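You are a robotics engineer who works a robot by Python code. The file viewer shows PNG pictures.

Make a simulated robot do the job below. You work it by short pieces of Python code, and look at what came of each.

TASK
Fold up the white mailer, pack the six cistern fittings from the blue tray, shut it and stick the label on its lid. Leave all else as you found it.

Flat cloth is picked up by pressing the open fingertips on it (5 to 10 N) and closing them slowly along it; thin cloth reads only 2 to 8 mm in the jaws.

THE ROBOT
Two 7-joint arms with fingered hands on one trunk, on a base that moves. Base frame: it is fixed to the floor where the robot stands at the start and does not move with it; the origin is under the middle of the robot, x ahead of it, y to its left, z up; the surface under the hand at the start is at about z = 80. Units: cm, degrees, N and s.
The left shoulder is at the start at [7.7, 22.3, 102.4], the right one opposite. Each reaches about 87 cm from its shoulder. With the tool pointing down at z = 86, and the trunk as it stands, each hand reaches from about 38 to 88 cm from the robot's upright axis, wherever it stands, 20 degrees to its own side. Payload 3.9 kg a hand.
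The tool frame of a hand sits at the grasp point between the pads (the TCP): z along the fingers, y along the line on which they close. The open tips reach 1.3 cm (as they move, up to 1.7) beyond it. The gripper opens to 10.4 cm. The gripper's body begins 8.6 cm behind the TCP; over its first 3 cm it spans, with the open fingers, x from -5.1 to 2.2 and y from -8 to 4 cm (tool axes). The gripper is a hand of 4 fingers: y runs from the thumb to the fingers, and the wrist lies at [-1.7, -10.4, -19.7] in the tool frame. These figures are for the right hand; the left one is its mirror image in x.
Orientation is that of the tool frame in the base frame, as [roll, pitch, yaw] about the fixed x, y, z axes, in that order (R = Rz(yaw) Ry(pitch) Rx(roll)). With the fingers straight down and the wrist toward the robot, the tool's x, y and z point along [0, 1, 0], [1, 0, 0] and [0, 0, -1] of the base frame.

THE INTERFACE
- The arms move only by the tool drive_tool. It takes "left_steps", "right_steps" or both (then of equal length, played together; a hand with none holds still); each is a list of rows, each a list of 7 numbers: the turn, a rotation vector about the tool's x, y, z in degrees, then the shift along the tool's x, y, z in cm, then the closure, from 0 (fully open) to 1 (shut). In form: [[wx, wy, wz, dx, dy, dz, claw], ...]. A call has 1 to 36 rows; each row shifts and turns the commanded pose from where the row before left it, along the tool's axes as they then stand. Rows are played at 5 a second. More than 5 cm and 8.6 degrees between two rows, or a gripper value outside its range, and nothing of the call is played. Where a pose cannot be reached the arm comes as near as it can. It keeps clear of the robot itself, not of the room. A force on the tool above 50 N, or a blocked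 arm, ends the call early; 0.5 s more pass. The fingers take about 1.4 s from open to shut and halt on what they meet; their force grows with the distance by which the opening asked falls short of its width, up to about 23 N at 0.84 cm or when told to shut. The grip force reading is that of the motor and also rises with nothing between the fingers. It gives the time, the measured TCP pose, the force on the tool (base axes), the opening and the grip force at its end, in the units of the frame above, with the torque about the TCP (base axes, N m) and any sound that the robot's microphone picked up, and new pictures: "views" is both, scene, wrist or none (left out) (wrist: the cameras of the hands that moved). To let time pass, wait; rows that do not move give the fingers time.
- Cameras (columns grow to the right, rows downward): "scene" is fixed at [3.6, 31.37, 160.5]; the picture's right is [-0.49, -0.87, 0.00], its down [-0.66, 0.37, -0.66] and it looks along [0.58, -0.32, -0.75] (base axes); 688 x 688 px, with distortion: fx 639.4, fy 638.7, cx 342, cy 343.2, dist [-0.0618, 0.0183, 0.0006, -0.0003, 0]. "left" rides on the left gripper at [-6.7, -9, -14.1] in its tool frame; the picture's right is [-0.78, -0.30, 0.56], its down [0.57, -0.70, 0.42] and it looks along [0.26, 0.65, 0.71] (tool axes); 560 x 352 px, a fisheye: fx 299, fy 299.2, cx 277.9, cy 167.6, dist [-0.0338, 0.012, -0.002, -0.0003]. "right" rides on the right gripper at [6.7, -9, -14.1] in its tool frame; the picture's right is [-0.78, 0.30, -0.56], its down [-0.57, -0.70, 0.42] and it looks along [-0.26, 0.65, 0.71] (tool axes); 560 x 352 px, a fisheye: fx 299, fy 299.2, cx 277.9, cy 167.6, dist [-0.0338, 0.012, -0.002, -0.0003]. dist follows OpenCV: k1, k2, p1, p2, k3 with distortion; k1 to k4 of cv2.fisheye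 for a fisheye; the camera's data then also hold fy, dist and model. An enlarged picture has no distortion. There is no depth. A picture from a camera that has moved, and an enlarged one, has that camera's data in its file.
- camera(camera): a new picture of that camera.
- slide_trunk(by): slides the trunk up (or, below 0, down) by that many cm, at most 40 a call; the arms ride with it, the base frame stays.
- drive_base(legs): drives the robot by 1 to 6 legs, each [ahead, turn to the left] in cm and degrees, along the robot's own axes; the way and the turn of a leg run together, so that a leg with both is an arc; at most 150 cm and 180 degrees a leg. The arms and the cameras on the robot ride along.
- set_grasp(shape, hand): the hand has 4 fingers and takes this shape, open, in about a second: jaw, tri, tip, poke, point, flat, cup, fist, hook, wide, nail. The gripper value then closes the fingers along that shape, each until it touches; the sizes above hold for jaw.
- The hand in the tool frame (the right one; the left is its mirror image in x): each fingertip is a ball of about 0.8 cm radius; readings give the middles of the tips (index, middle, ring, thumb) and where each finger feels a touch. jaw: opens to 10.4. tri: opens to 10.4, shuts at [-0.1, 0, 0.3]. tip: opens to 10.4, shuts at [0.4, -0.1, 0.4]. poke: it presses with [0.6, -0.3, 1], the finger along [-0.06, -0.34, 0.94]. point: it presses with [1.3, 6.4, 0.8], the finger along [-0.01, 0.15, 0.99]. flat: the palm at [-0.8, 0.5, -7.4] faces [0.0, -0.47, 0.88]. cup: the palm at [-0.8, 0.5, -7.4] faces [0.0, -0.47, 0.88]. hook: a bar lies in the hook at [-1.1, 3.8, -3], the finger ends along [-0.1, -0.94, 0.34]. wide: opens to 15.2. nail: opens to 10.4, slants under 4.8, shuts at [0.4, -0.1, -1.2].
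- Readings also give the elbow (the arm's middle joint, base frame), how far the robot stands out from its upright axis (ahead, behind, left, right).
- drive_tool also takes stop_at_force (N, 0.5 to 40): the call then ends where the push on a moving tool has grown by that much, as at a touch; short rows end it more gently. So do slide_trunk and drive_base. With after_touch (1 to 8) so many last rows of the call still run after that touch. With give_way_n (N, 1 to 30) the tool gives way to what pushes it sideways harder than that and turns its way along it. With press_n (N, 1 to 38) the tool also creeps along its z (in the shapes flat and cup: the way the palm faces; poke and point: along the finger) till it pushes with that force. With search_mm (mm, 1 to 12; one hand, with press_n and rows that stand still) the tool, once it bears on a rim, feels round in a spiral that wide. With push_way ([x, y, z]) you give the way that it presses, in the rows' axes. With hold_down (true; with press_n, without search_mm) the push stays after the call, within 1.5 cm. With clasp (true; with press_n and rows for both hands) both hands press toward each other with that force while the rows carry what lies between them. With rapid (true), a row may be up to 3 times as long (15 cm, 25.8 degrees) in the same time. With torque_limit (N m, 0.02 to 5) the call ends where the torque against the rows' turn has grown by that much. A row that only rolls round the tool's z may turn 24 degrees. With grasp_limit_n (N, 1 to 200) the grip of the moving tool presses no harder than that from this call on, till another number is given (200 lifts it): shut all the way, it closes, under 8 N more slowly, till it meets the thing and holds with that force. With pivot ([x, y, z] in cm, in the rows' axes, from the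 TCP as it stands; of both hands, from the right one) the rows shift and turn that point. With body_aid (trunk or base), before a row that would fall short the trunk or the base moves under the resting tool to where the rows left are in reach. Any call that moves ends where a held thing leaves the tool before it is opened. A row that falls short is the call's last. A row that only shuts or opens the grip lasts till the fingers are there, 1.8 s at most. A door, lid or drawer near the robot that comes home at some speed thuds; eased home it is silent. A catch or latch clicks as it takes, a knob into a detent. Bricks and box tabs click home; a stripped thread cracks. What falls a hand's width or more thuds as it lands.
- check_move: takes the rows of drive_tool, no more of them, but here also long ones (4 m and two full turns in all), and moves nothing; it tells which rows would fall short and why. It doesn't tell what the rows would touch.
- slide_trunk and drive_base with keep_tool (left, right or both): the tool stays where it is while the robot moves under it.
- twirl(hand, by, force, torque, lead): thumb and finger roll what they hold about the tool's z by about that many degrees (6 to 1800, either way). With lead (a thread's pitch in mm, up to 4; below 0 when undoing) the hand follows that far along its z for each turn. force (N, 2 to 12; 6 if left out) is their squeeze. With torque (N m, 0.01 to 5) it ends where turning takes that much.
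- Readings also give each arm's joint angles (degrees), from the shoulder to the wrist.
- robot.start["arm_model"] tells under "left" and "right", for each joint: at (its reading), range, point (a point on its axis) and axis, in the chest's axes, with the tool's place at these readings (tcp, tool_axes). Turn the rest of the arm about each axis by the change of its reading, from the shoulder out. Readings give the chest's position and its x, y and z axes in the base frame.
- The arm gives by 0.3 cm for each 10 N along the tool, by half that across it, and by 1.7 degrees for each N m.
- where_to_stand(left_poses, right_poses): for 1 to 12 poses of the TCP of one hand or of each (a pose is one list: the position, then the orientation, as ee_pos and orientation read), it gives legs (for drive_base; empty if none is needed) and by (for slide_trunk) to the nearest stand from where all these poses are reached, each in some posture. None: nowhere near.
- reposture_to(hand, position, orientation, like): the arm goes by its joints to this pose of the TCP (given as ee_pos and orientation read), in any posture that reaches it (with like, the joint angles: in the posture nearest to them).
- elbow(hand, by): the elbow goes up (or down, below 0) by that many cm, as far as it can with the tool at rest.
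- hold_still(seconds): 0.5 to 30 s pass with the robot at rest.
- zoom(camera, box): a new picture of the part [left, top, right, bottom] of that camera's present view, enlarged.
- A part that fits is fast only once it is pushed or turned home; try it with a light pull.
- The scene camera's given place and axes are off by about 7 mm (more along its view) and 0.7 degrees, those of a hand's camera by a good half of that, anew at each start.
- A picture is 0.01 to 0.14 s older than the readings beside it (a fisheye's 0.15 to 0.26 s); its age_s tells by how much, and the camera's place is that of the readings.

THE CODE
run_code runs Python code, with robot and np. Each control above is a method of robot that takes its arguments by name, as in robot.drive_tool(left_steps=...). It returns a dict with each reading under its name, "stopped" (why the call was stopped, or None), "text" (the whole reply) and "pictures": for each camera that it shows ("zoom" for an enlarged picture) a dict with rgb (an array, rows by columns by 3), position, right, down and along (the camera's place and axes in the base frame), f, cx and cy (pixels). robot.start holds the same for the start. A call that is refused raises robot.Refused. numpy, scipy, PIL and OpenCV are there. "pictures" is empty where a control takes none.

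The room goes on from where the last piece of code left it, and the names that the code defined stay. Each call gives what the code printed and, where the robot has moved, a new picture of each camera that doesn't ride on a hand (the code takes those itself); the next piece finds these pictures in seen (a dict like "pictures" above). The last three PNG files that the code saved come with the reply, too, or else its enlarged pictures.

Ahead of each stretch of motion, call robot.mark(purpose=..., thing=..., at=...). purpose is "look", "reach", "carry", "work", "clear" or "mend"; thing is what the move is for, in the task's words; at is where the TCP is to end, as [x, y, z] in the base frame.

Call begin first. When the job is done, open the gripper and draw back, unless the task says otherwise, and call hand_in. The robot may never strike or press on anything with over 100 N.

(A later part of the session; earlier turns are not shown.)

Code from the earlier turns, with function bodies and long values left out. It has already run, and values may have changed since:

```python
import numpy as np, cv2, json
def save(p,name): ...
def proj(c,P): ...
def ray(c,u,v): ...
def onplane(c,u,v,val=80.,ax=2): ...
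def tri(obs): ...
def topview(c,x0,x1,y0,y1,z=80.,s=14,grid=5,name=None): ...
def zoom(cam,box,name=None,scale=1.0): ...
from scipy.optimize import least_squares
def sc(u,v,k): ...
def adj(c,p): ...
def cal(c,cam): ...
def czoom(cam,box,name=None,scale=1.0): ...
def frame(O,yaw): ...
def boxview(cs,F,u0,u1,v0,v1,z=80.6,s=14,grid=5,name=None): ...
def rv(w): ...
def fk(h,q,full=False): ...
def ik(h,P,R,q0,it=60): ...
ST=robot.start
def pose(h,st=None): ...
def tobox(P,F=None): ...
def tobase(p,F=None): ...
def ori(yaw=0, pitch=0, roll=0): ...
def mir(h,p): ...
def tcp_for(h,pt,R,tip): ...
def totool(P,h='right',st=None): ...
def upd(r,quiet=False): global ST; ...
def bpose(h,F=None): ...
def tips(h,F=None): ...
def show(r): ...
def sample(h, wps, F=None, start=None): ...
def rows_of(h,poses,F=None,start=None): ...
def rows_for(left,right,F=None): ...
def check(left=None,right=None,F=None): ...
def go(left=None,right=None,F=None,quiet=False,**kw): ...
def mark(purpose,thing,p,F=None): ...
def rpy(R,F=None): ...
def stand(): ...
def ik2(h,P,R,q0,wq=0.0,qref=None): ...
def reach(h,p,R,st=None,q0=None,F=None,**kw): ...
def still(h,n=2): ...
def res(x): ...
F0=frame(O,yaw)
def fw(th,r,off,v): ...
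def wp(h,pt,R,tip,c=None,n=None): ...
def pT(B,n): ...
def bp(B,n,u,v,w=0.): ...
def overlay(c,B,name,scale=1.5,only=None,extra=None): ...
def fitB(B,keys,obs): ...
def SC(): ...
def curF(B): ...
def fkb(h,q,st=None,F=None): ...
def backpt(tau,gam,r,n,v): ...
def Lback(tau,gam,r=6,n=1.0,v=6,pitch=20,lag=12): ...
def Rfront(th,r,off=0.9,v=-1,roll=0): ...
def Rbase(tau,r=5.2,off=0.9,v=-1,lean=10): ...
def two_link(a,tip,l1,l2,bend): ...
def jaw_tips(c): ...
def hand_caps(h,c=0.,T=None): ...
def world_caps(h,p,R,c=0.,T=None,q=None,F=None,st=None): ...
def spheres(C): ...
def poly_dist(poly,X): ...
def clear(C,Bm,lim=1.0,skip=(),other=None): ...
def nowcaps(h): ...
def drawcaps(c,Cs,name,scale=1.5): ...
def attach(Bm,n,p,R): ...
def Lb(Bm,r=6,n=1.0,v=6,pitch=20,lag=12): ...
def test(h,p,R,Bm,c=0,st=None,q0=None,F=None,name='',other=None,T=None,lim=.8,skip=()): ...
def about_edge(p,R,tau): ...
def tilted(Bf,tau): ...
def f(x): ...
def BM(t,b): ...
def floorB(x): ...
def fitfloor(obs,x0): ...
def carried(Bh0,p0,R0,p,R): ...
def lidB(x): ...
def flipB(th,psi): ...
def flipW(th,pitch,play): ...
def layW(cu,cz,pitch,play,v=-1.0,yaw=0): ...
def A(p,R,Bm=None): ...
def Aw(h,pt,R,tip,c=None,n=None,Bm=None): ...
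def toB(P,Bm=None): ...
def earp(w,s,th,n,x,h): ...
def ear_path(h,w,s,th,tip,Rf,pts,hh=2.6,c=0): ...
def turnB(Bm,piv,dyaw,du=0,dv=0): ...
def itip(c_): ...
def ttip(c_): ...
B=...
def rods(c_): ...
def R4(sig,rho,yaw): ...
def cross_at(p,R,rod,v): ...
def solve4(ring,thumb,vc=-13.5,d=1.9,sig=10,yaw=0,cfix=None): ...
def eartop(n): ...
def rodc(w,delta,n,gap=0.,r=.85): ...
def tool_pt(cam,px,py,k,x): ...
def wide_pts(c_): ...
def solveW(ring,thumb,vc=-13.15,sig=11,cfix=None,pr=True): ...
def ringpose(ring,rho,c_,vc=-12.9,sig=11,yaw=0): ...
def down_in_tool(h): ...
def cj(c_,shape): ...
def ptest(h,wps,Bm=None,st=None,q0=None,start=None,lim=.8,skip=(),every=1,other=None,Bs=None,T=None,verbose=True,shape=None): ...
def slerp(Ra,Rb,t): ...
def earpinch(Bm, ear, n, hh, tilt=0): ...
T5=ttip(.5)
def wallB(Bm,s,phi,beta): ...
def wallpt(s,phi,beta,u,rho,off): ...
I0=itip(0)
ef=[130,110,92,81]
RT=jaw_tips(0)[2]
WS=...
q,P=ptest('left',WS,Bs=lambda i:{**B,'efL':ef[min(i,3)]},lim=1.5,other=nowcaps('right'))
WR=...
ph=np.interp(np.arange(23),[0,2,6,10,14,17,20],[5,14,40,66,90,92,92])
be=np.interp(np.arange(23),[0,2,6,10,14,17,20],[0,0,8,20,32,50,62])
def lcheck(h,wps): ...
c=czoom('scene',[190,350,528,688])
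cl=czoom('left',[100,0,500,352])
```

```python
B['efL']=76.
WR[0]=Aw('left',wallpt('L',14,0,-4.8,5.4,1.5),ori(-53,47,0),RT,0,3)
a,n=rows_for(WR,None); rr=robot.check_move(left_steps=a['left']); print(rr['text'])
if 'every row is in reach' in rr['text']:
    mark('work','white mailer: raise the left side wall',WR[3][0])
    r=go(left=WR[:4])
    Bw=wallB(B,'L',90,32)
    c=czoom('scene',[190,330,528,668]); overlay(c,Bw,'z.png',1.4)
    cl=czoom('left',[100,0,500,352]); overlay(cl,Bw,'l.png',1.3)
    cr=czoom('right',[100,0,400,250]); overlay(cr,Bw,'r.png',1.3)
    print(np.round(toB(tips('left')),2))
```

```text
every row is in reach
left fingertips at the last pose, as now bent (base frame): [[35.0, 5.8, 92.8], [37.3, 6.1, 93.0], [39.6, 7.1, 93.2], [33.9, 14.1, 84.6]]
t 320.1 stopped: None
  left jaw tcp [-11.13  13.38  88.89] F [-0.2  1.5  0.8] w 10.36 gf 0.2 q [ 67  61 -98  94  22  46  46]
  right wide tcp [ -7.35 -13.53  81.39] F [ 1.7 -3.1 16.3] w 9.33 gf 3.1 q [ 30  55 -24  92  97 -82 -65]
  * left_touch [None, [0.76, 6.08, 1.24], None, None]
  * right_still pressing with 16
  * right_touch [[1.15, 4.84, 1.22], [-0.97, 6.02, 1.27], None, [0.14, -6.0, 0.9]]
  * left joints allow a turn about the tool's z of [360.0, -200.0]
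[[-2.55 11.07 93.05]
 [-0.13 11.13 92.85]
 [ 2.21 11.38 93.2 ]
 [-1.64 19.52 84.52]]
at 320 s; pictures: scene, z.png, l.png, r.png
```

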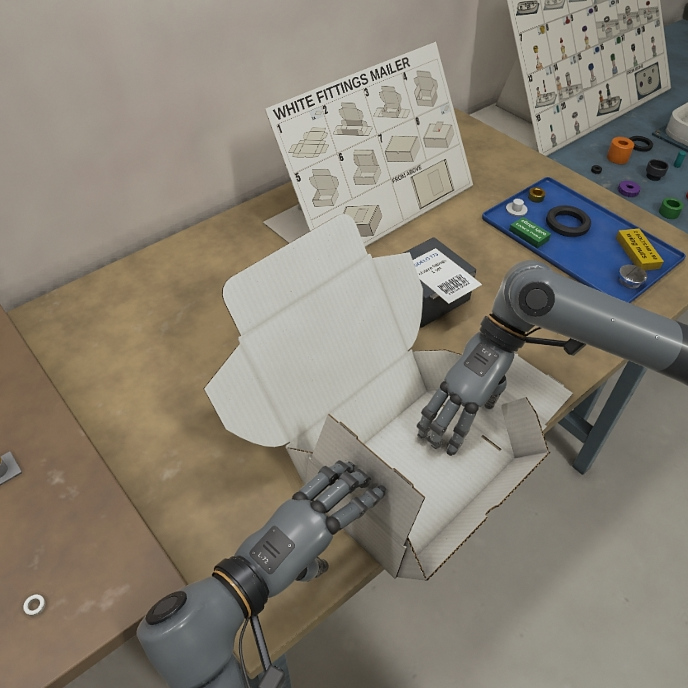

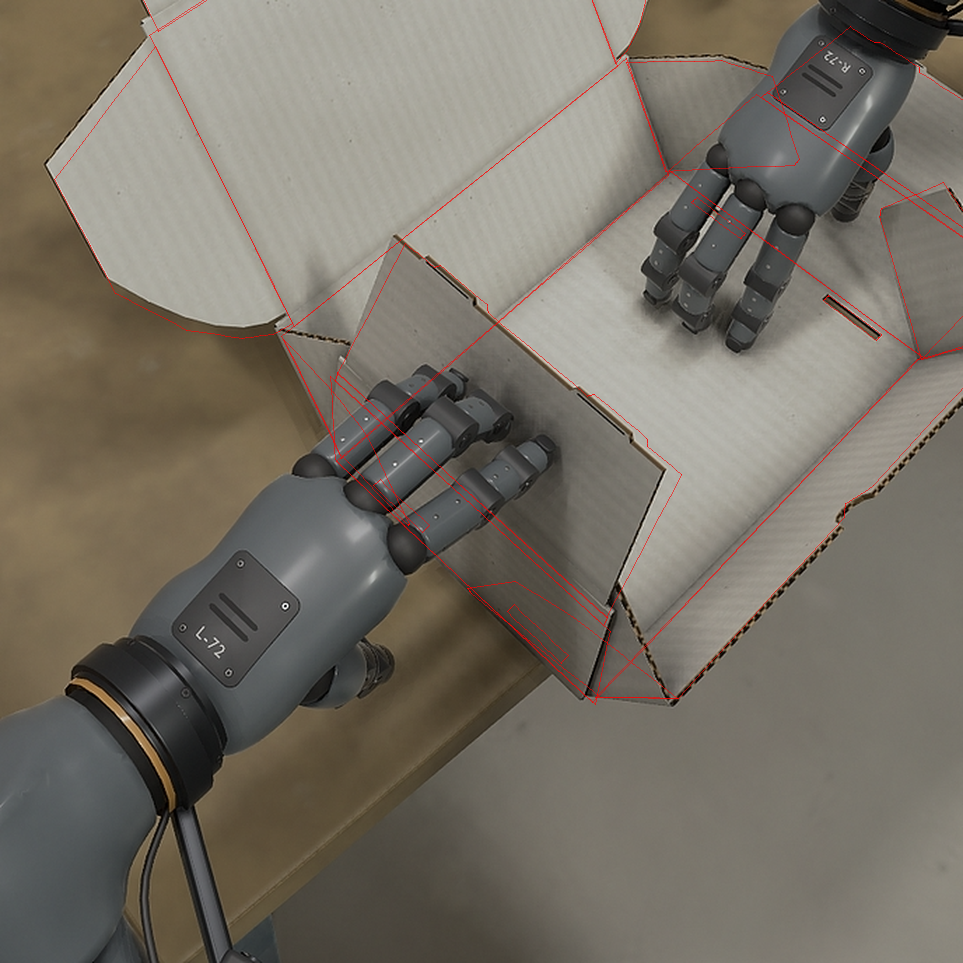

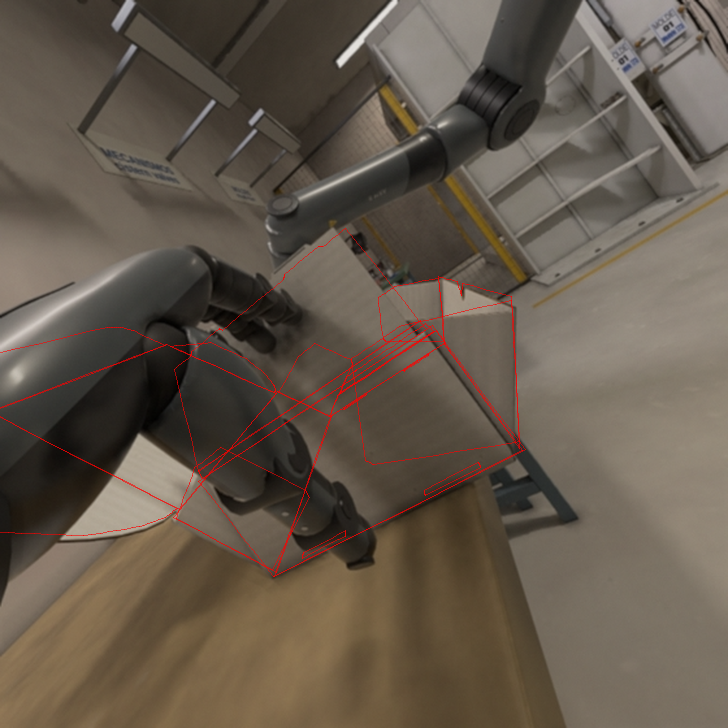

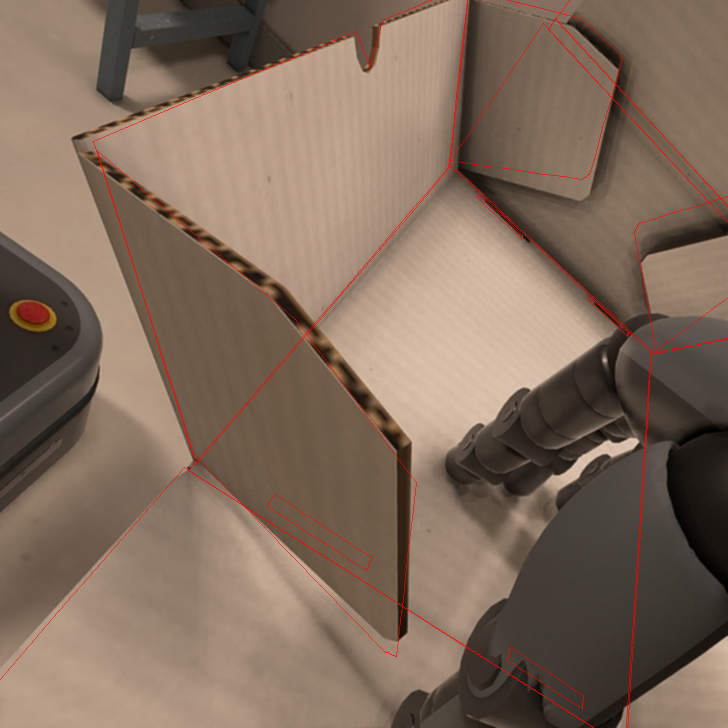

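```python
W=[Aw('left',wallpt('L',92,48,-2.3,4.5,.95),ori(-90,46,0),itip(.22),.22,3),Aw('left',wallpt('L',92,64,-2.2,4.6,.95),ori(-90,46,0),itip(.38),.38,4)]
mark('work','white mailer: fold the left inner wall over',W[-1][0])
r=go(left=W)
r=upd(robot.hold_still(seconds=0.5))
Bw=wallB({**B,'efL':100,'ebL':100},'L',92,64)
c=czoom('scene',[230,370,500,640]); overlay(c,Bw,'z.png',1.4)
cl=czoom('left',[150,60,450,352]); overlay(cl,Bw,'l.png',1.3)
cr=czoom('right',[240,0,440,150]); overlay(cr,Bw,'r.png',1.3)
print(np.round(toB(tips('left')),2))
```

```text
t 322.0 stopped: None
  left jaw tcp [-10.34   9.42  88.65] F [-0.4  3.   0.1] w 6.27 gf 0.0 q [ 68  55 -98  90  22  45  47]
  right wide tcp [ -7.36 -13.62  81.25] F [ 0.2 -4.  16.4] w 9.57 gf 5.3 q [ 30  55 -24  93  96 -82 -65]
  * left_touch [None, [0.77, 3.68, 1.15], None, None]
  * right_still pressing with 16
  * right_touch [[1.08, 5.08, 1.1], [-0.97, 6.21, 1.15], None, [0.02, -5.61, 0.85]]
  * left joints allow a turn about the tool's z of [360.0, -200.0]
t 322.6 stopped: None
  left jaw tcp [-10.35   9.61  88.72] F [-0.6  1.3  0.7] w 6.54 gf 0.0 q [ 68  55 -98  90  22  45  47]
  right wide tcp [ -7.47 -13.38  81.18] F [-0.4  0.3 15.6] w 9.34 gf 1.5 q [ 30  55 -24  92  97 -82 -65]
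  * left_mean force [-0.56, 2.27, 0.89]
  * left_touch [[-1.48, 4.33, 1.25], [0.64, 4.07, 1.3], None, None]
  * right_mean force [0.26, -1.82, 16.35]
  * right_still pressing with 16
  * right_touch [None, [-1.03, 5.99, 1.23], None, [0.28, -6.33, 0.84]]
[[-2.030e+00  8.550e+00  9.133e+01]
 [ 6.000e-02  8.550e+00  9.139e+01]
 [ 2.250e+00  8.830e+00  9.159e+01]
 [-9.900e-01  1.421e+01  8.558e+01]]
at 323 s; pictures: scene, z.png, l.png, r.png
```

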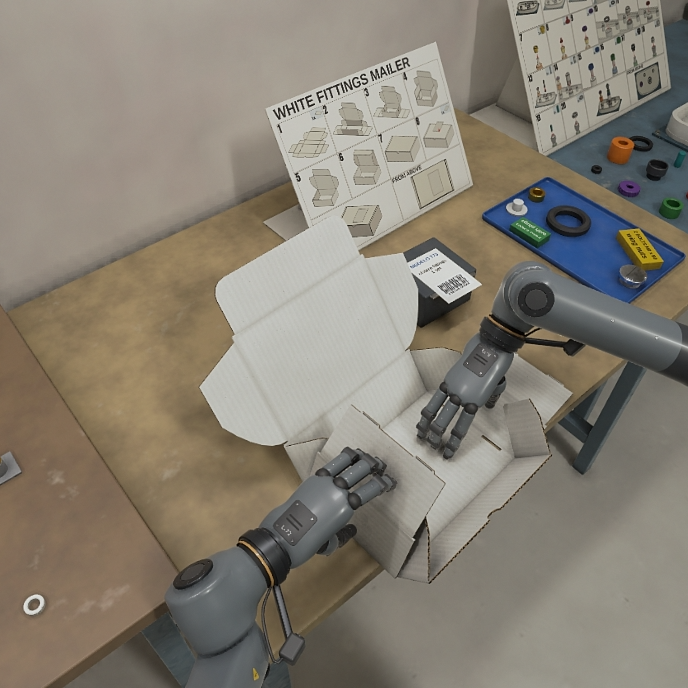

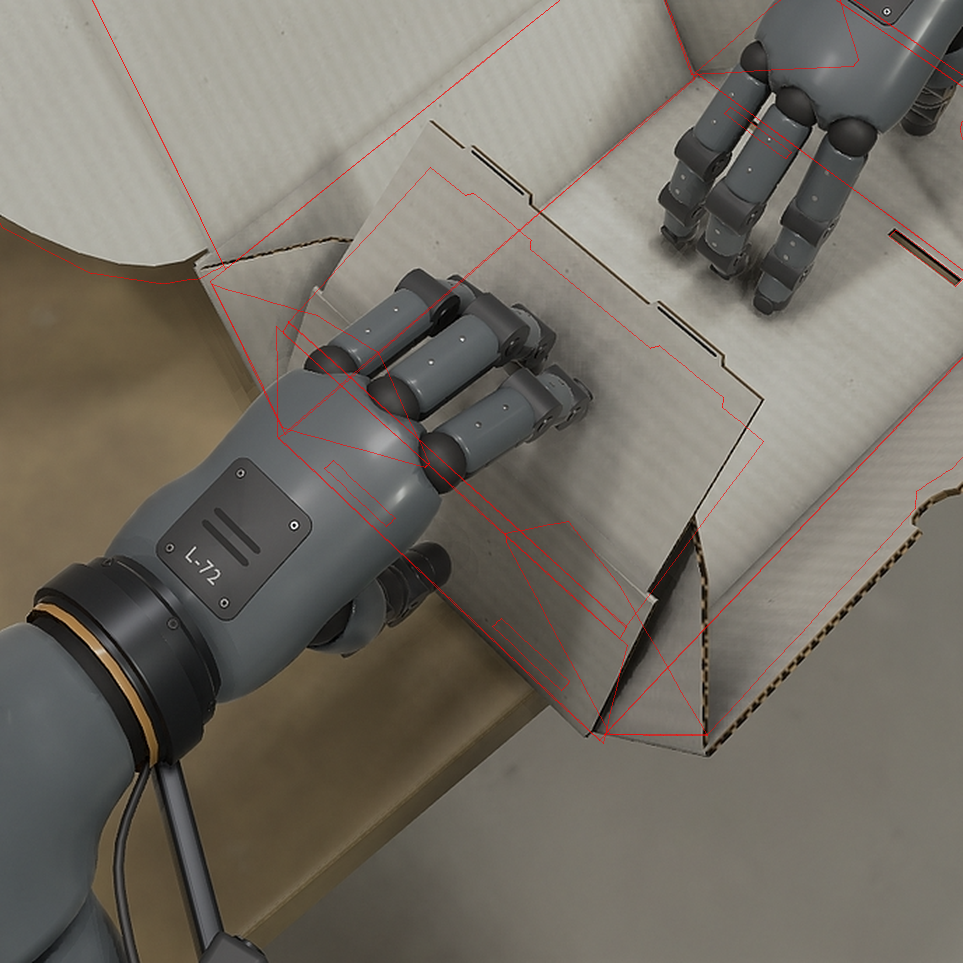

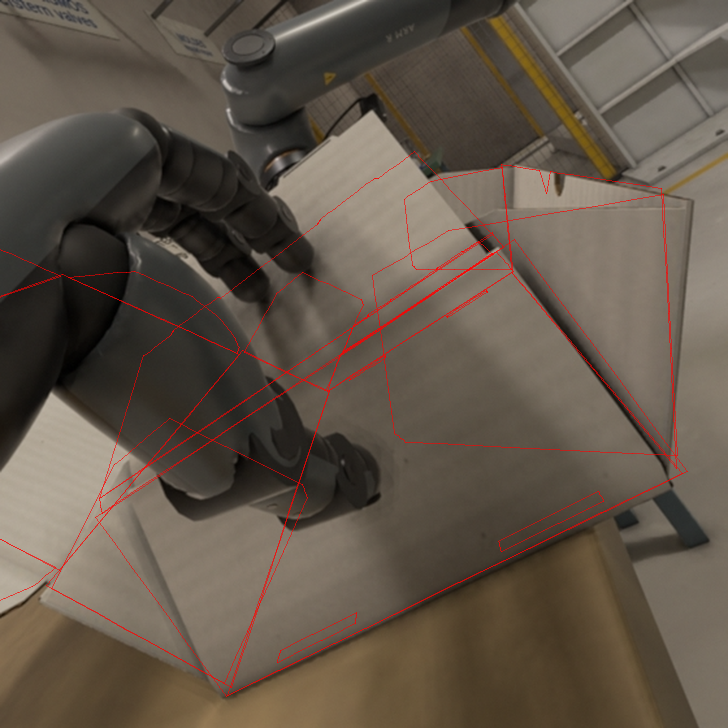

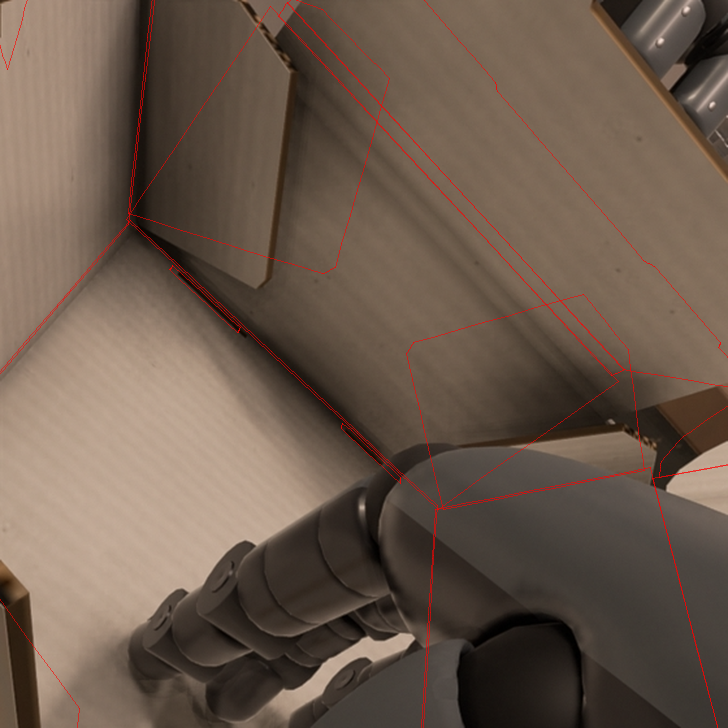

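```python
def fitB2(B,keys,obs,link=None):
    def mk(x):
        b={**B,**dict(zip(keys,x))}
        for s in 'LR':
            if 'beta'+s in keys: b['strip'+s]=b['in'+s]=b['beta'+s]/2
        return b
    def f(x):
        b=mk(x); return np.concatenate([proj(c,tobase(bp(b,n,u,v,0.05),F0))[0]-sc(px,py,k) for c,k,n,u,v,px,py in obs])
    s_=least_squares(f,[B.get(k,40.) for k in keys]); b=mk(s_.x)
    print({k:round(float(b[k]),2) for k in keys},'res',np.round(np.abs(s_.fun).reshape(-1,2).max(1),1)); return b
Bw=fitB2(wallB({**B,'efL':112,'ebL':112},'L',100,40),['u','v','yaw','sideL','betaL','front','back','efL'],[(c,1.4,'inL',7.75,28.93,431,122),(c,1.4,'inL',-7.75,28.93,763,400),(c,1.4,'sideL',-8.55,20.7,657,600),(c,1.4,'sideL',8.55,20.7,316,288),(c,1.4,'front',-16.28,12.5,709,754),(c,1.4,'back',16.2,12.5,197,270),(c,1.4,'sideL',-8.55,12.8,588,737),(c,1.4,'base',8.42,-12.6,694,73),(cr,1.3,'efL',-8.9,20.45,264,286),(cr,1.3,'efL',-14.5,20.45,295,72),(cl,1.3,'inL',-7.75,28.93,373,110),(cl,1.3,'sideL',-8.55,20.7,497,249),(cl,1.3,'sideL',8.55,12.8,226,696),(cl,1.3,'sideL',-8.55,12.8,673,482)])
overlay(c,Bw,'z.png',1.4); overlay(cl,Bw,'l.png',1.3)
cz=czoom('left',[320,140,400,220],'l2.png',1.2)
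```

```text
{'u': -8.06, 'v': -1.84, 'yaw': 4.18, 'sideL': 108.33, 'betaL': 21.62, 'front': 54.57, 'back': 55.3, 'efL': 133.09} res [1.1 1.5 1.  0.4 1.5 1.3 2.3 1.7 2.4 1.8 2.3 1.5 5.5 1.9]
at 323 s; pictures: z.png, l.png, l2.png
```

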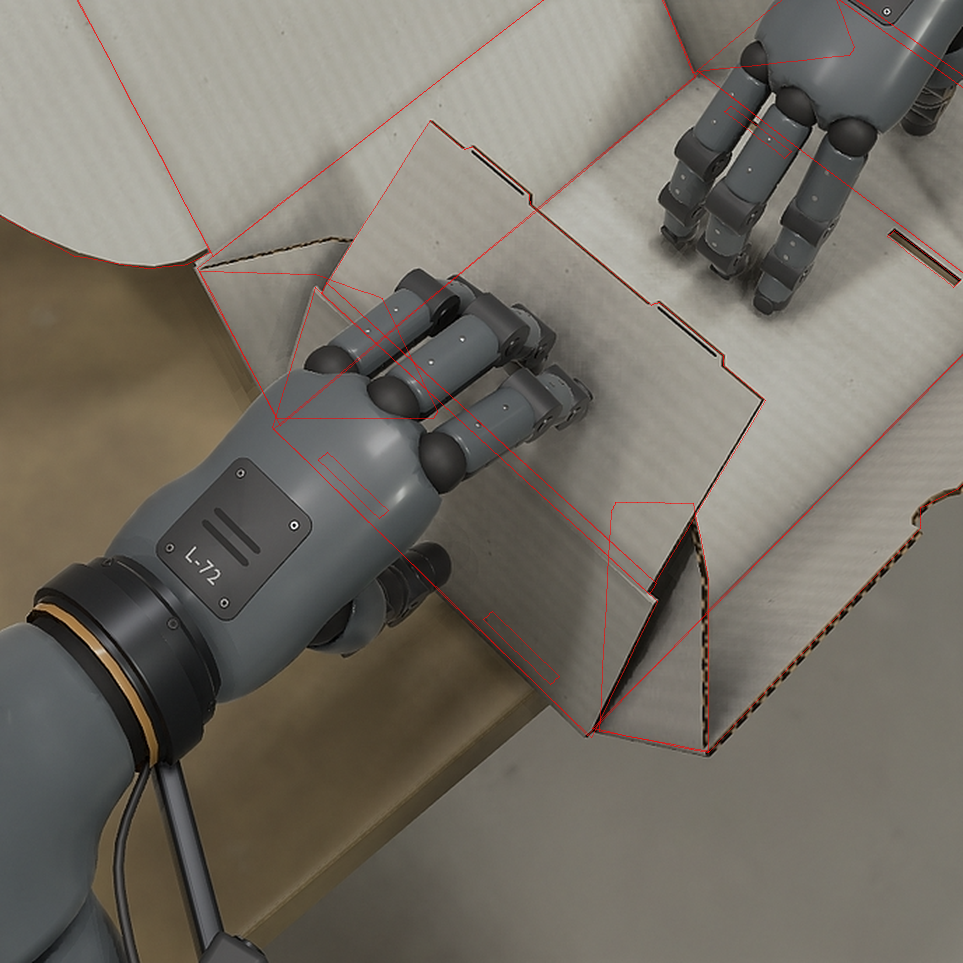

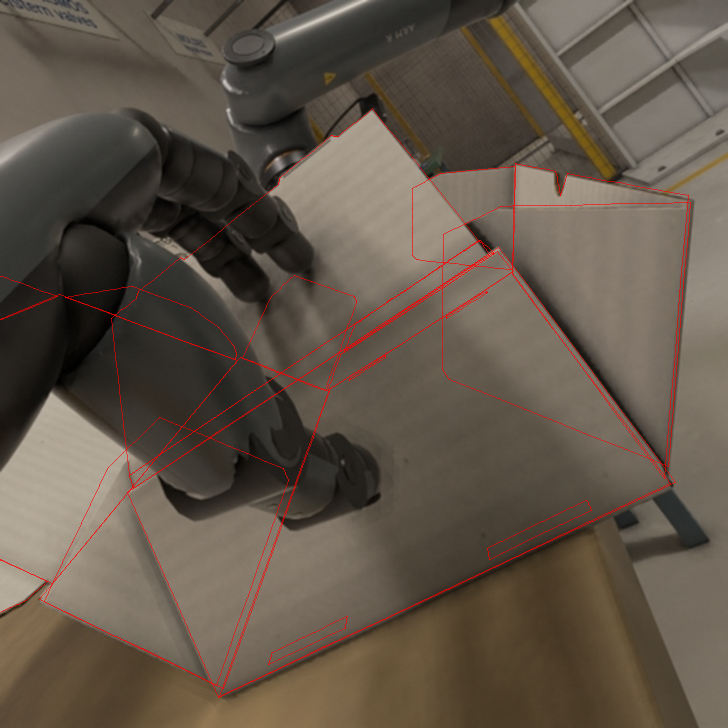

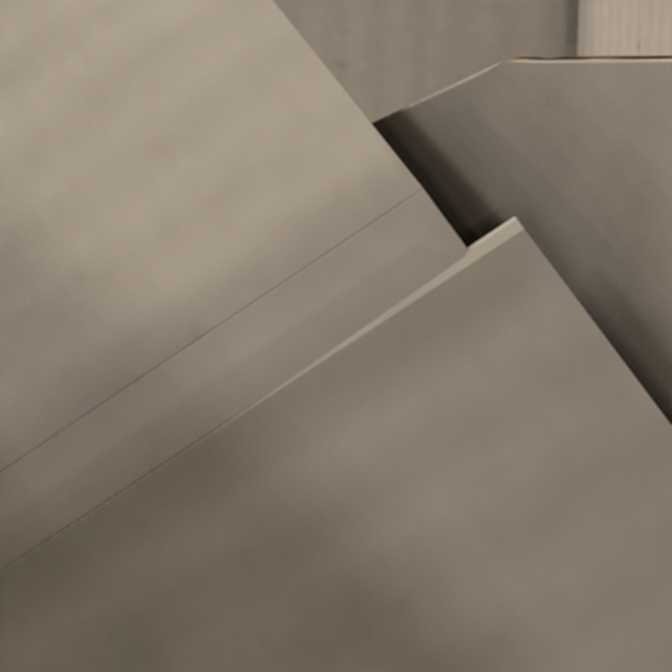

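```python
B.update({k:Bw[k] for k in('u','v','yaw','front','back')}); B['efL']=B['ebL']=115.
def two_pt(h,fing,thumb,u0,yaw=None):
    # pose with the index tip at fing=(v,z) and the thumb tip at thumb=(v,z), fingers toward the box's middle
    k=1 if h=='left' else -1; d=np.array([-k*(fing[0]-thumb[0]),fing[1]-thumb[1]]); gap=np.linalg.norm(d)
    if ST[h+'_shape']=='wide': c_=(8.2-gap/2)/7.35; T=wide_pts(c_)[2]
    else: c_=(12.03-gap)/10.4; T=jaw_tips(max(c_,0))
    c_=float(np.clip(c_,0,1)); pit=np.degrees(np.arctan2(d[1],d[0]))+np.degrees(np.arctan2(T[0][2]-T[3][2],gap))
    R=ori(-90*k if yaw is None else yaw,pit,0); p=tcp_for(h,[u0,fing[0],fing[1]],R,T[0]); return p,R,c_,pit
def W2(h,fing,thumb,n,u0=-2.2):
    p,R,c_,pit=two_pt(h,fing,thumb,u0); print(np.round(fing,1),np.round(thumb,1),f'c {c_:.2f} pitch {pit:.0f}'); return (*A(p,R),c_,n)
f1=wallpt('L',106,22,0,6.8,1.0)[1:]; f2=wallpt('L',92,64,0,6.7,.95)[1:]
W=[W2('left',f1,(14.3,86.2),4),W2('left',(f1+f2)/2+[-.1,0],(14.1,85.7),2),W2('left',f2,(13.9,85.4),3)]
check(left=W)
mark('work','white mailer: fold the left inner wall over',W[-1][0])
r=go(left=W)
r=upd(robot.hold_still(seconds=0.5))
Bw=wallB(B,'L',92,64)
c=czoom('scene',[230,370,500,640]); overlay(c,Bw,'z.png',1.4)
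cl=czoom('left',[150,60,450,352]); overlay(cl,Bw,'l.png',1.3)
cr=czoom('right',[240,0,440,150]); overlay(cr,Bw,'r.png',1.3)
print(np.round(toB(tips('left')),2))
```

```text
[ 7.  94.2] [14.3 86.2] c 0.11 pitch 48
[ 6.6 93.1] [14.1 85.7] c 0.14 pitch 46
[ 6.5 92.1] [13.9 85.4] c 0.20 pitch 43
left 9 rows; max step 0.61 max turn 1.59
every row is in reach
left fingertips at the last pose, as now bent (base frame): [[35.6, 5.8, 91.2], [37.6, 6.3, 91.2], [39.7, 7.2, 91.5], [35.1, 11.9, 85.7]]
t 324.9 stopped: None
  left jaw tcp [-10.     8.4   88.87] F [-1.1  2.3  1.2] w 8.42 gf 0.1 q [  74   54 -102   90   23   43   49]
  right wide tcp [ -7.48 -13.35  81.16] F [-0.1 -0.1 15. ] w 9.92 gf 0.8 q [ 30  55 -23  93  97 -82 -65]
  * left_touch [None, [1.18, 5.14, 1.23], None, None]
  * right_still pressing with 16
  * right_touch [None, [-1.0, 6.01, 1.19], None, [-0.1, -5.96, 0.77]]
  * left joints allow a turn about the tool's z of [360.0, -200.0]
t 325.4 stopped: None
  left jaw tcp [-10.     8.36  88.87] F [-0.3  2.2  1.2] w 8.42 gf 0.0 q [  74   54 -101   90   23   43   49]
  right wide tcp [ -7.48 -13.35  81.16] F [-0.3 -0.5 16.3] w 9.92 gf 0.2 q [ 30  55 -23  93  97 -82 -65]
  * left_mean force [-0.35, 1.46, 1.51]
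  * left_touch [None, [1.15, 5.1, 1.26], None, None]
  * right_mean force [-0.56, 0.35, 15.4]
  * right_still pressing with 16
  * right_touch [None, [-1.07, 5.99, 1.16], None, [-0.11, -5.99, 0.79]]
[[-2.37  6.47 92.05]
 [-0.12  6.34 91.98]
 [ 2.18  6.69 92.31]
 [-1.18 13.77 85.22]]
at 325 s; pictures: scene, z.png, l.png, r.png
```

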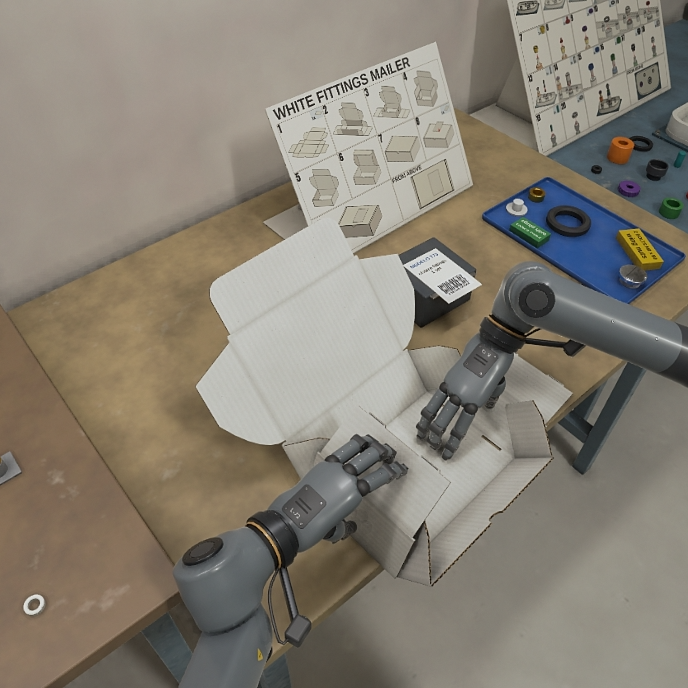

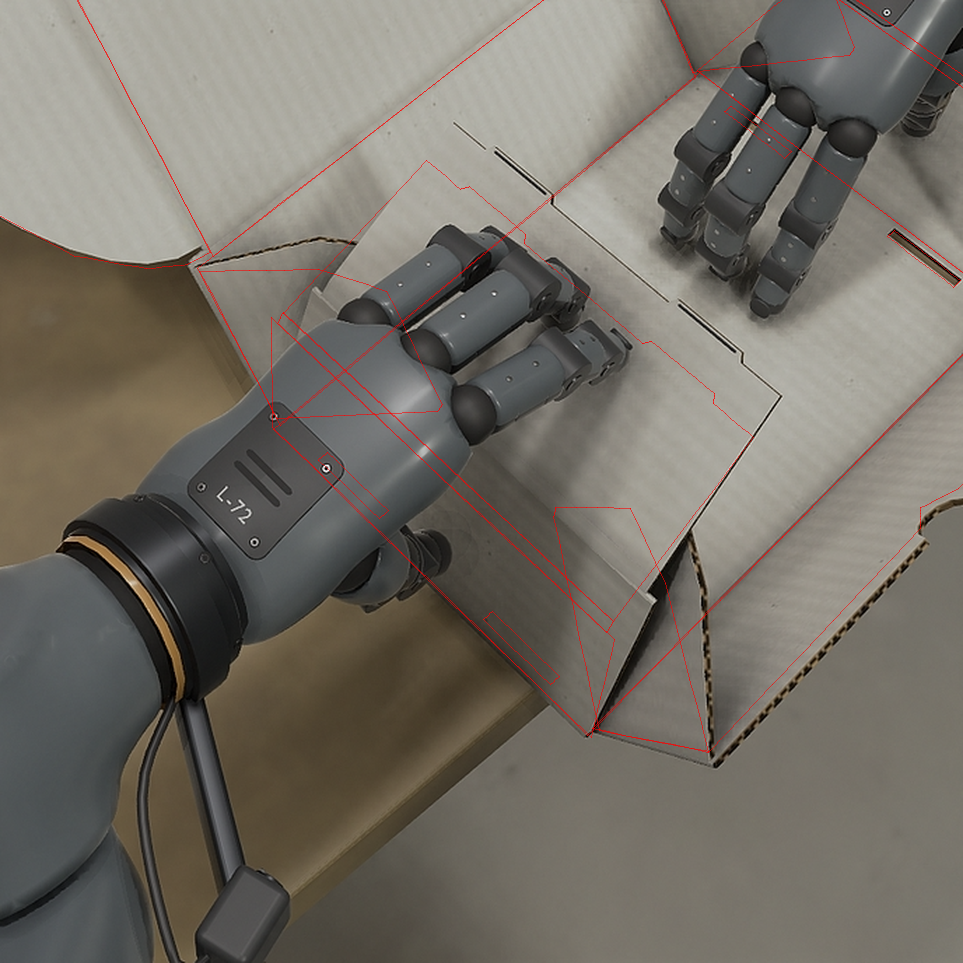

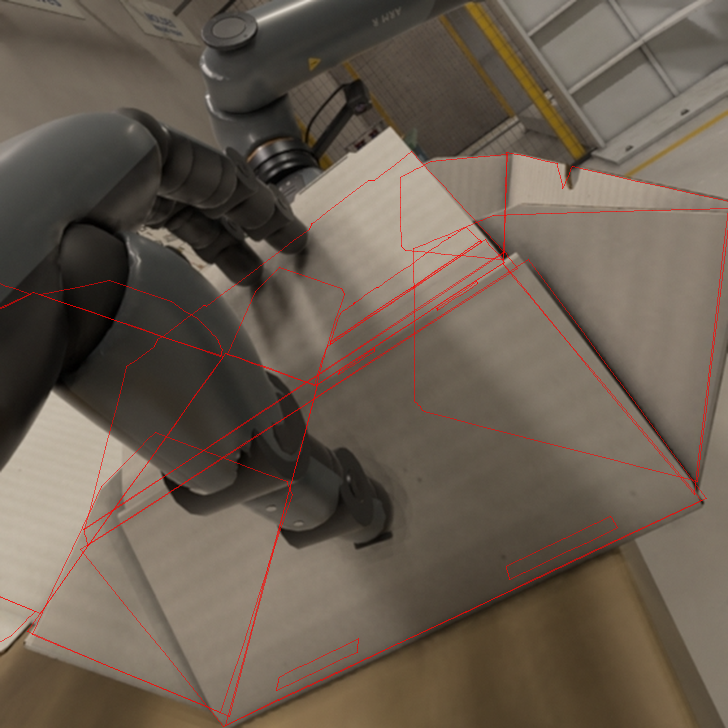

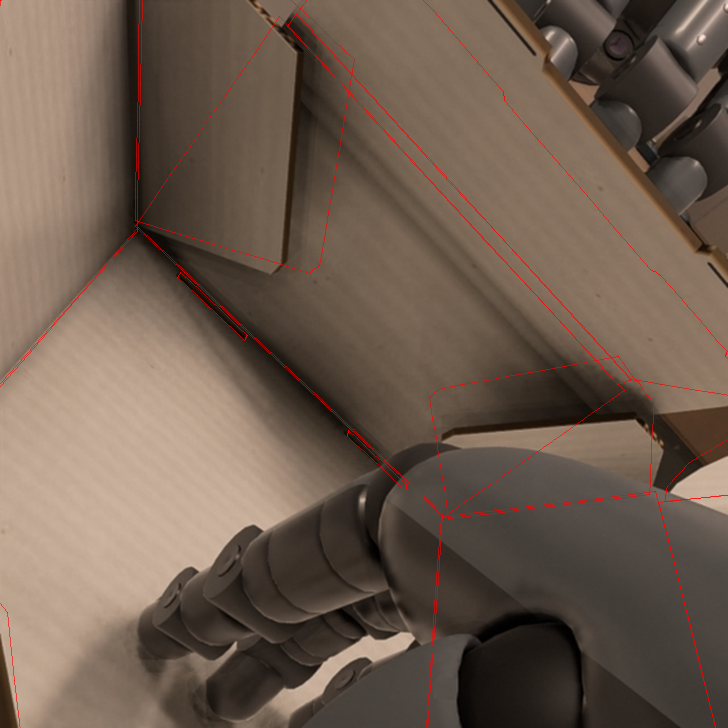

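```python
W=[Aw('left',wallpt('L',96,20,-2.3,6.0,.95),ori(-90,45,0),itip(.05),.05,3),Aw('left',wallpt('L',80,15,-2.3,6.0,.95),ori(-90,46,0),I0,0,2),Aw('left',wallpt('L',64,12,-2.3,6.0,.95),ori(-90,48,0),I0,0,3)]
q,P=ptest('left',W,lim=2,skip=('sideL','inL'))
mark('mend','white mailer: ease the left side wall',W[-1][0])
r=go(left=W)
r=upd(robot.hold_still(seconds=0.5))
Bw=wallB({**B,'efL':80,'ebL':80},'L',64,12)
c=czoom('scene',[230,300,570,640]); overlay(c,Bw,'z.png',1.5)
cr=czoom('right',[60,0,460,352]); overlay(cr,Bw,'r.png',1.3)
```

```text
0 [-10.    9.3  89.4] [ 67  55 -94  89  14  44  55] dq9  | 
1 [-10.1  10.7  90.1] [ 63  56 -88  88   8  46  59] dq6  | 
2 [-10.2  12.4  90.5] [ 60  58 -84  88   4  48  61] dq4  | 
3 [-10.4  14.7  90.5] [ 57  60 -81  87   2  51  62] dq3  | 
4 [-10.5  17.1  90.4] [ 54  61 -78  85   0  55  63] dq3  | 
5 [-10.7  18.8  90.1] [ 52  62 -75  84  -1  57  63] dq3  | 
6 [-10.8  20.3  89.5] [ 49  62 -74  82  -2  60  63] dq3  | 
7 [-10.8  21.1  89.1] [ 48  61 -72  81  -3  62  62] dq2  | 
t 327.5 stopped: None
  left jaw tcp [-10.57  21.27  89.13] F [ 0.1 -0.3 -0.2] w 10.3 gf 0.1 q [  69   65 -103   85   21   62   47]
  right wide tcp [ -7.47 -13.35  81.15] F [-0.9  0.6 14.5] w 9.92 gf 0.3 q [ 30  55 -23  93  97 -82 -65]
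  * right_still pressing with 16
  * right_touch [None, [-1.0, 6.01, 1.25], None, [0.05, -5.91, 0.78]]
  * left joints allow a turn about the tool's z of [260.0, -60.0]
t 328.0 stopped: None
  left jaw tcp [-10.59  21.25  89.13] F [ 0.2 -0.3  0.6] w 10.3 gf 0.0 q [  69   65 -103   85   21   62   47]
  right wide tcp [ -7.47 -13.35  81.15] F [-0.9 -0.3 15.8] w 9.92 gf 0.2 q [ 30  55 -23  93  97 -82 -65]
  * left_mean force [-0.35, 0.42, -0.09]
  * right_mean force [-0.4, 0.07, 15.85]
  * right_still pressing with 16
  * right_touch [None, [-0.97, 6.02, 1.19], None, [0.0, -5.84, 0.82]]
at 328 s; pictures: scene, z.png, r.png
```

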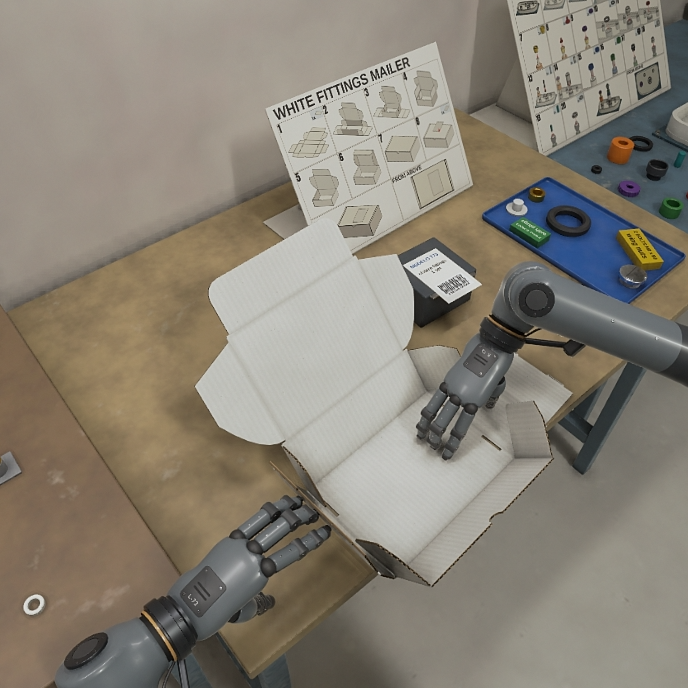

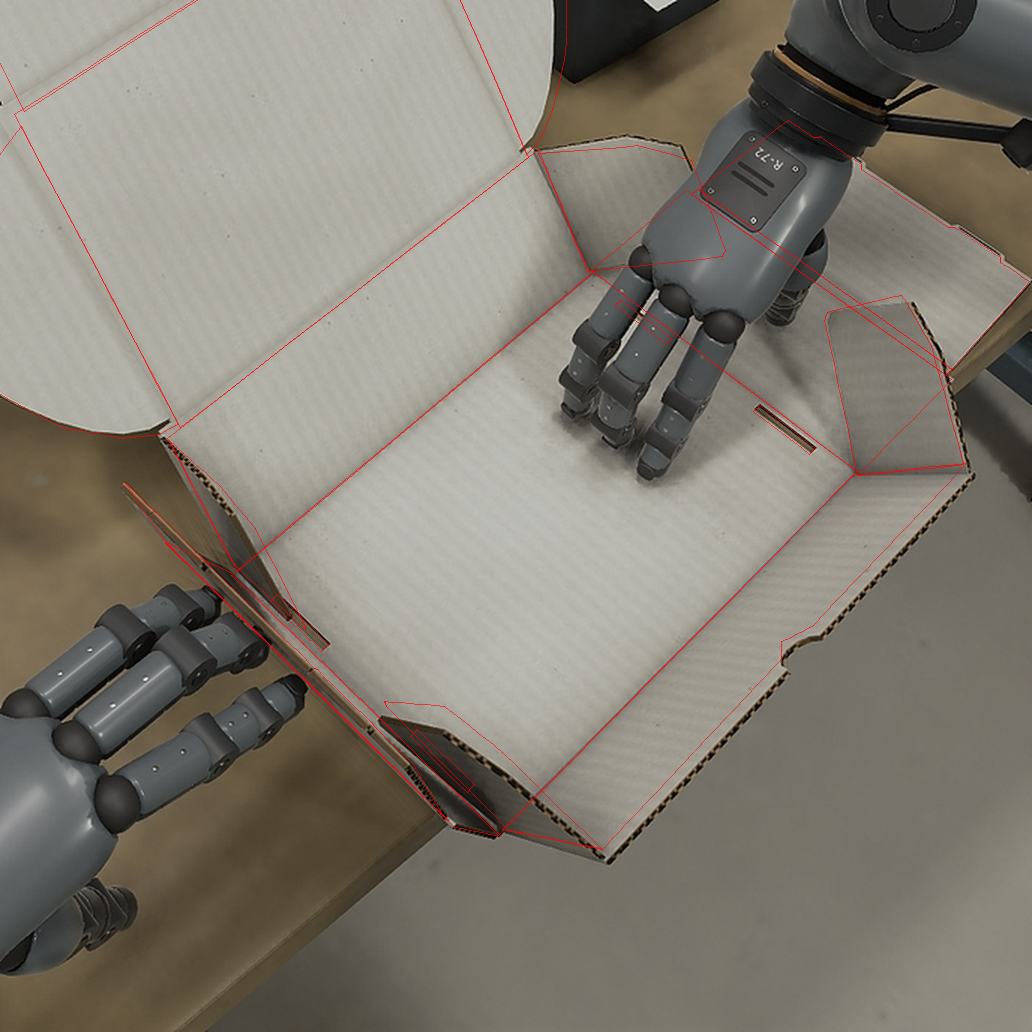

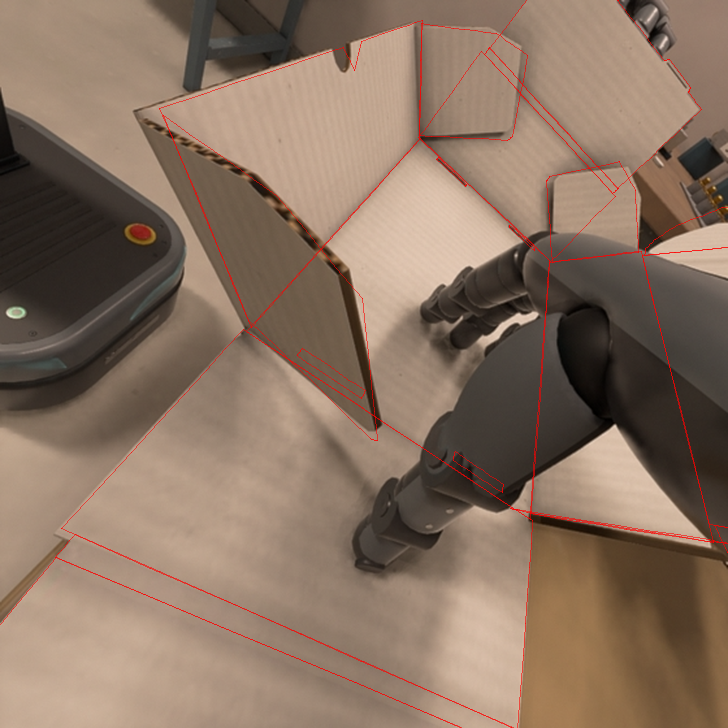

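```python
Bw=fitB2({**wallB(B,'L',66,12),'efL':76,'ebL':78},['u','v','yaw','sideL','betaL','front','back','efL','ebL','efR','ebR'],[(c,1.5,'inL',7.75,28.93,124,485),(c,1.5,'sideL',-8.55,20.7,453,825),(c,1.5,'front',-16.28,12.5,610,862),(c,1.5,'front',-16.28,-12.5,974,476),(c,1.5,'back',16.2,12.5,160,434),(c,1.5,'back',16.2,-12.5,533,149),(c,1.5,'sideL',-8.55,12.8,499,836),(c,1.5,'base',8.42,-12.55,592,271),(c,1.5,'base',-8.42,-12.55,856,473),(c,1.5,'efR',-14.5,-20.45,915,302),(c,1.5,'efR',-8.9,-20.45,825,314),(c,1.5,'ebR',15.6,-17.95,628,136),(c,1.5,'ebR',14.4,-20.45,685,146),(c,1.5,'efL',-8.9,20.45,380,720),(c,1.5,'ebL',8.9,20.45,290,616),(c,1.5,'inR',-7.75,-28.93,1031,282),(cr,1.3,'inL',7.75,28.93,701,111),(cr,1.3,'efR',-8.9,-20.45,377,428),(cr,1.3,'efR',-14.5,-20.45,344,270)])
B=Bw; overlay(c,B,'z.png',1.5)
qh=np.array(ST['right_joint angles'])
for nm,b,ear,n,hh,tl in [('back grasp',B,'ebR',5.9,4.2,t) for t in(35,45)]+[('back up',{**B,'back':91},'ebR',5.9,4.2,t) for t in(35,45)]+[('front grasp',{**B,'back':64},'efR',4.8,4.4,t) for t in(20,10)]+[('front up',{**B,'back':64,'front':91},'efR',4.8,4.4,t) for t in(20,10)]:
    p,R=earpinch(b,ear,n,hh,tl); print(tl,np.round(R[:,2],2),np.round(R[:,1],2),end=' ')
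    test('right',p,R,b,c=1,q0=qh,name=nm,lim=1.5,skip=(ear,))
```

```text
{'u': -8.06, 'v': -1.89, 'yaw': 3.91, 'sideL': 63.96, 'betaL': 10.84, 'front': 50.64, 'back': 49.99, 'efL': 73.82, 'ebL': 77.16, 'efR': 63.86, 'ebR': 65.24} res [0.2 0.4 1.8 1.3 0.7 0.7 1.4 2.  1.7 2.  3.4 0.4 1.8 2.3 1.9 0.5 1.5 2.
 2.2]
35 [-0.14  0.23 -0.96] [-0.38  0.88  0.27] r back grasp [ -0.  -16.4  86.8] [  69   34  -21   21   92 -113 -106] SHORT 0.3 0.8 | 
45 [ 0.02  0.3  -0.95] [-0.38  0.88  0.27] r back grasp [ -0.  -16.4  86.8] [  57   49  -36   48  117 -100 -101]  | 
35 [ 0.52  0.28 -0.81] [-0.48  0.88 -0.01] r back up [ -4.1 -16.6  84.2] [  19   58  -11   96  104  -76 -110]  | 
45 [ 0.63  0.34 -0.7 ] [-0.48  0.88 -0.01] r back up [ -4.1 -16.6  84.2] [  12   55   -4   99  104  -71 -119]  | idx1/efR:0.7 palm/efR:0.7
20 [ 0.35  0.17 -0.92] [0.28 0.92 0.28] r front grasp [-14.9 -17.   86.3] [-14  49  13 128  86 -64 -55]  | 
10 [ 0.5   0.11 -0.86] [0.28 0.92 0.28] r front grasp [-14.9 -17.   86.3] [-18  40  14 134  75 -62 -60]  | 
20 [-0.33  0.13 -0.93] [ 0.38  0.93 -0.01] r front up [-11.1 -16.8  84.5] [ 27  67 -23  95 110 -79 -36]  | 
10 [-0.18  0.06 -0.98] [ 0.38  0.93 -0.01] r front up [-11.1 -16.8  84.5] [ 20  69 -19 105 102 -72 -36]  |
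at 328 s; pictures: z.png
```

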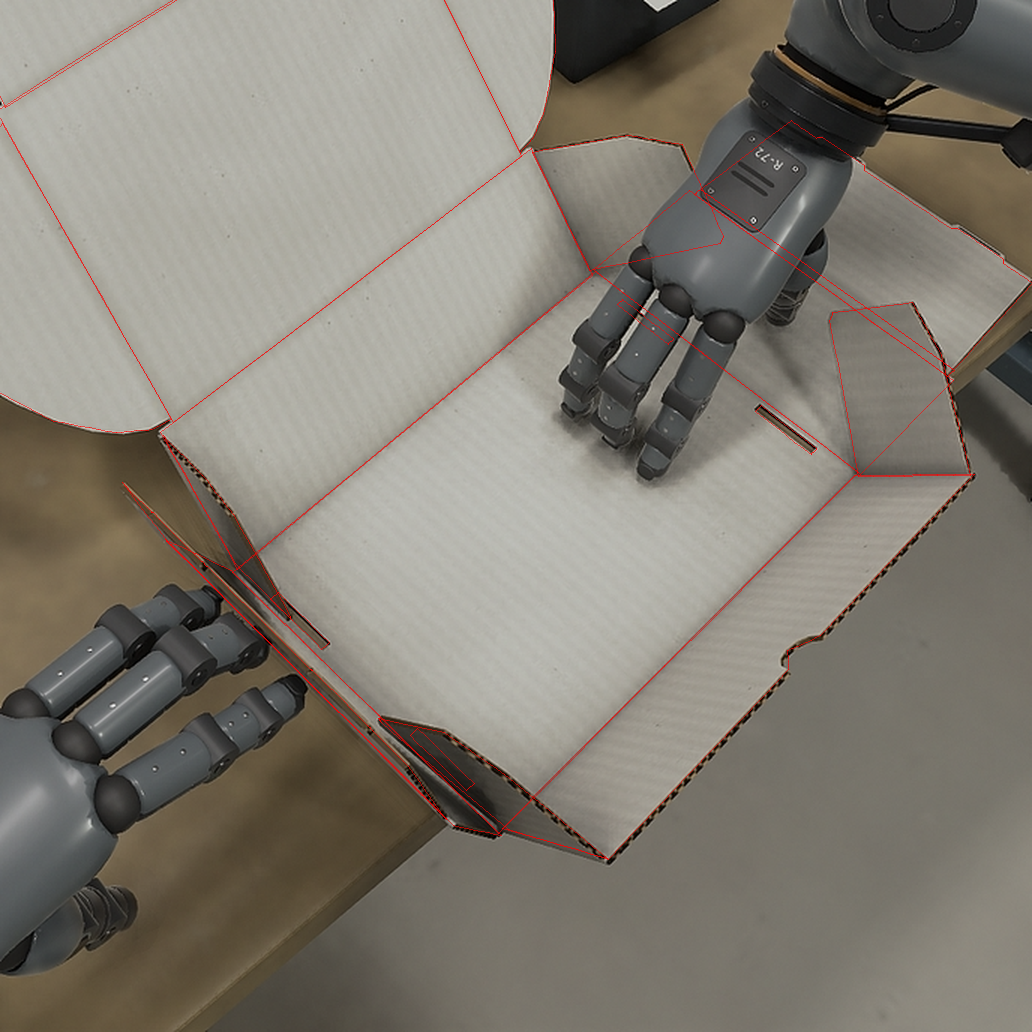

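```python
pg,Rg=earpinch(B,'ebR',5.2,4.1,43)
p,R=bpose('right')
W=[(p+[0.3,-1.5,3.2],slerp(R,Rg,.25),.42,3),(pg+[-2.2,-0.5,0.8],slerp(R,Rg,.85),.62,4),(pg,Rg,.72,3)]
q,P=ptest('right',W,lim=1.5,other=nowcaps('left'))
check(right=W)
Wa=[(*earpinch({**B,'back':t},'ebR',5.2,4.1,43),1,n) for t,n in((63,3),(76,2),(88,3))]
angs=np.interp(np.arange(8),[-1,2,4,7],[50,63,76,88])
q,P=ptest('right',Wa,lim=1.5,Bs=lambda i:{**B,'back':angs[i]},q0=q,start=(pg,Rg),skip=('ebR',),T=jaw_tips(1))
print(clear(nowcaps('left'),{**B,'back':90},4))
```

```text
0 [ -7.4 -13.7  82. ] [ 33  61 -29  92 104 -79 -67] dq7  | thT/sideR:0.6 thT/table:0.8 midT/base:0.9 idxT/base:1.0 midT/table:1.1 idxT/table:1.1 ringT/base:1.2 ringT/table:1.4
1 [ -7.3 -14.3  83.2] [ 36  63 -31  91 109 -79 -70] dq5  | 
2 [ -7.2 -14.9  84.4] [ 37  65 -32  90 113 -80 -73] dq4  | 
3 [ -6.4 -15.4  85.3] [ 40  64 -33  85 116 -83 -78] dq4  | 
4 [ -4.9 -15.9  86.2] [ 45  62 -35  77 119 -87 -84] dq8  | 
5 [ -3.2 -16.4  86.8] [ 51  59 -39  68 122 -91 -90] dq10  | 
6 [ -1.8 -16.5  87.1] [ 55  56 -42  59 123 -94 -95] dq9  | 
7 [ -0.9 -16.4  86.9] [ 59  54 -44  52 124 -96 -99] dq7  | 
8 [ -0.1 -16.2  86.5] [  62   50  -45   45  123  -98 -102] dq7  | 
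9 [  0.4 -16.   86.3] [  64   48  -46   40  123 -100 -105] dq5  | 
right 10 rows; max step 1.9 max turn 4.06
every row is in reach
right fingertips at the last pose, as now bent (base frame): [[46.0, -8.8, 86.9], [48.0, -7.7, 86.9], [49.9, -6.2, 87.5], [53.5, -17.6, 83.8]]
0 [  0.1 -16.1  86.2] [  60   52  -44   49  123  -96 -104] dq9  | 
1 [ -0.4 -16.1  86.1] [  54   56  -40   59  122  -91 -104] dq10  | 
2 [ -1.  -16.1  85.9] [  47   59  -35   68  120  -87 -104] dq9  | 
3 [ -1.6 -16.2  85.6] [  39   60  -28   77  117  -82 -106] dq9  | 
4 [ -2.2 -16.2  85.3] [  31   61  -21   85  113  -78 -109] dq8  | 
5 [ -2.7 -16.2  84.9] [  25   60  -16   90  110  -76 -111] dq6  | 
6 [ -3.  -16.3  84.6] [  21   58  -12   93  107  -74 -113] dq5  | 
7 [ -3.2 -16.3  84.4] [  18   57   -9   95  105  -73 -115] dq3  | 
midT/inL:0.0 ringT/inL:0.3 idxT/inL:0.3 mid2/inL:1.6 idx2/inL:1.9 ring2/inL:1.9 thT/table:3.8 mid1/inL:3.9
at 328 s; pictures: scene
```

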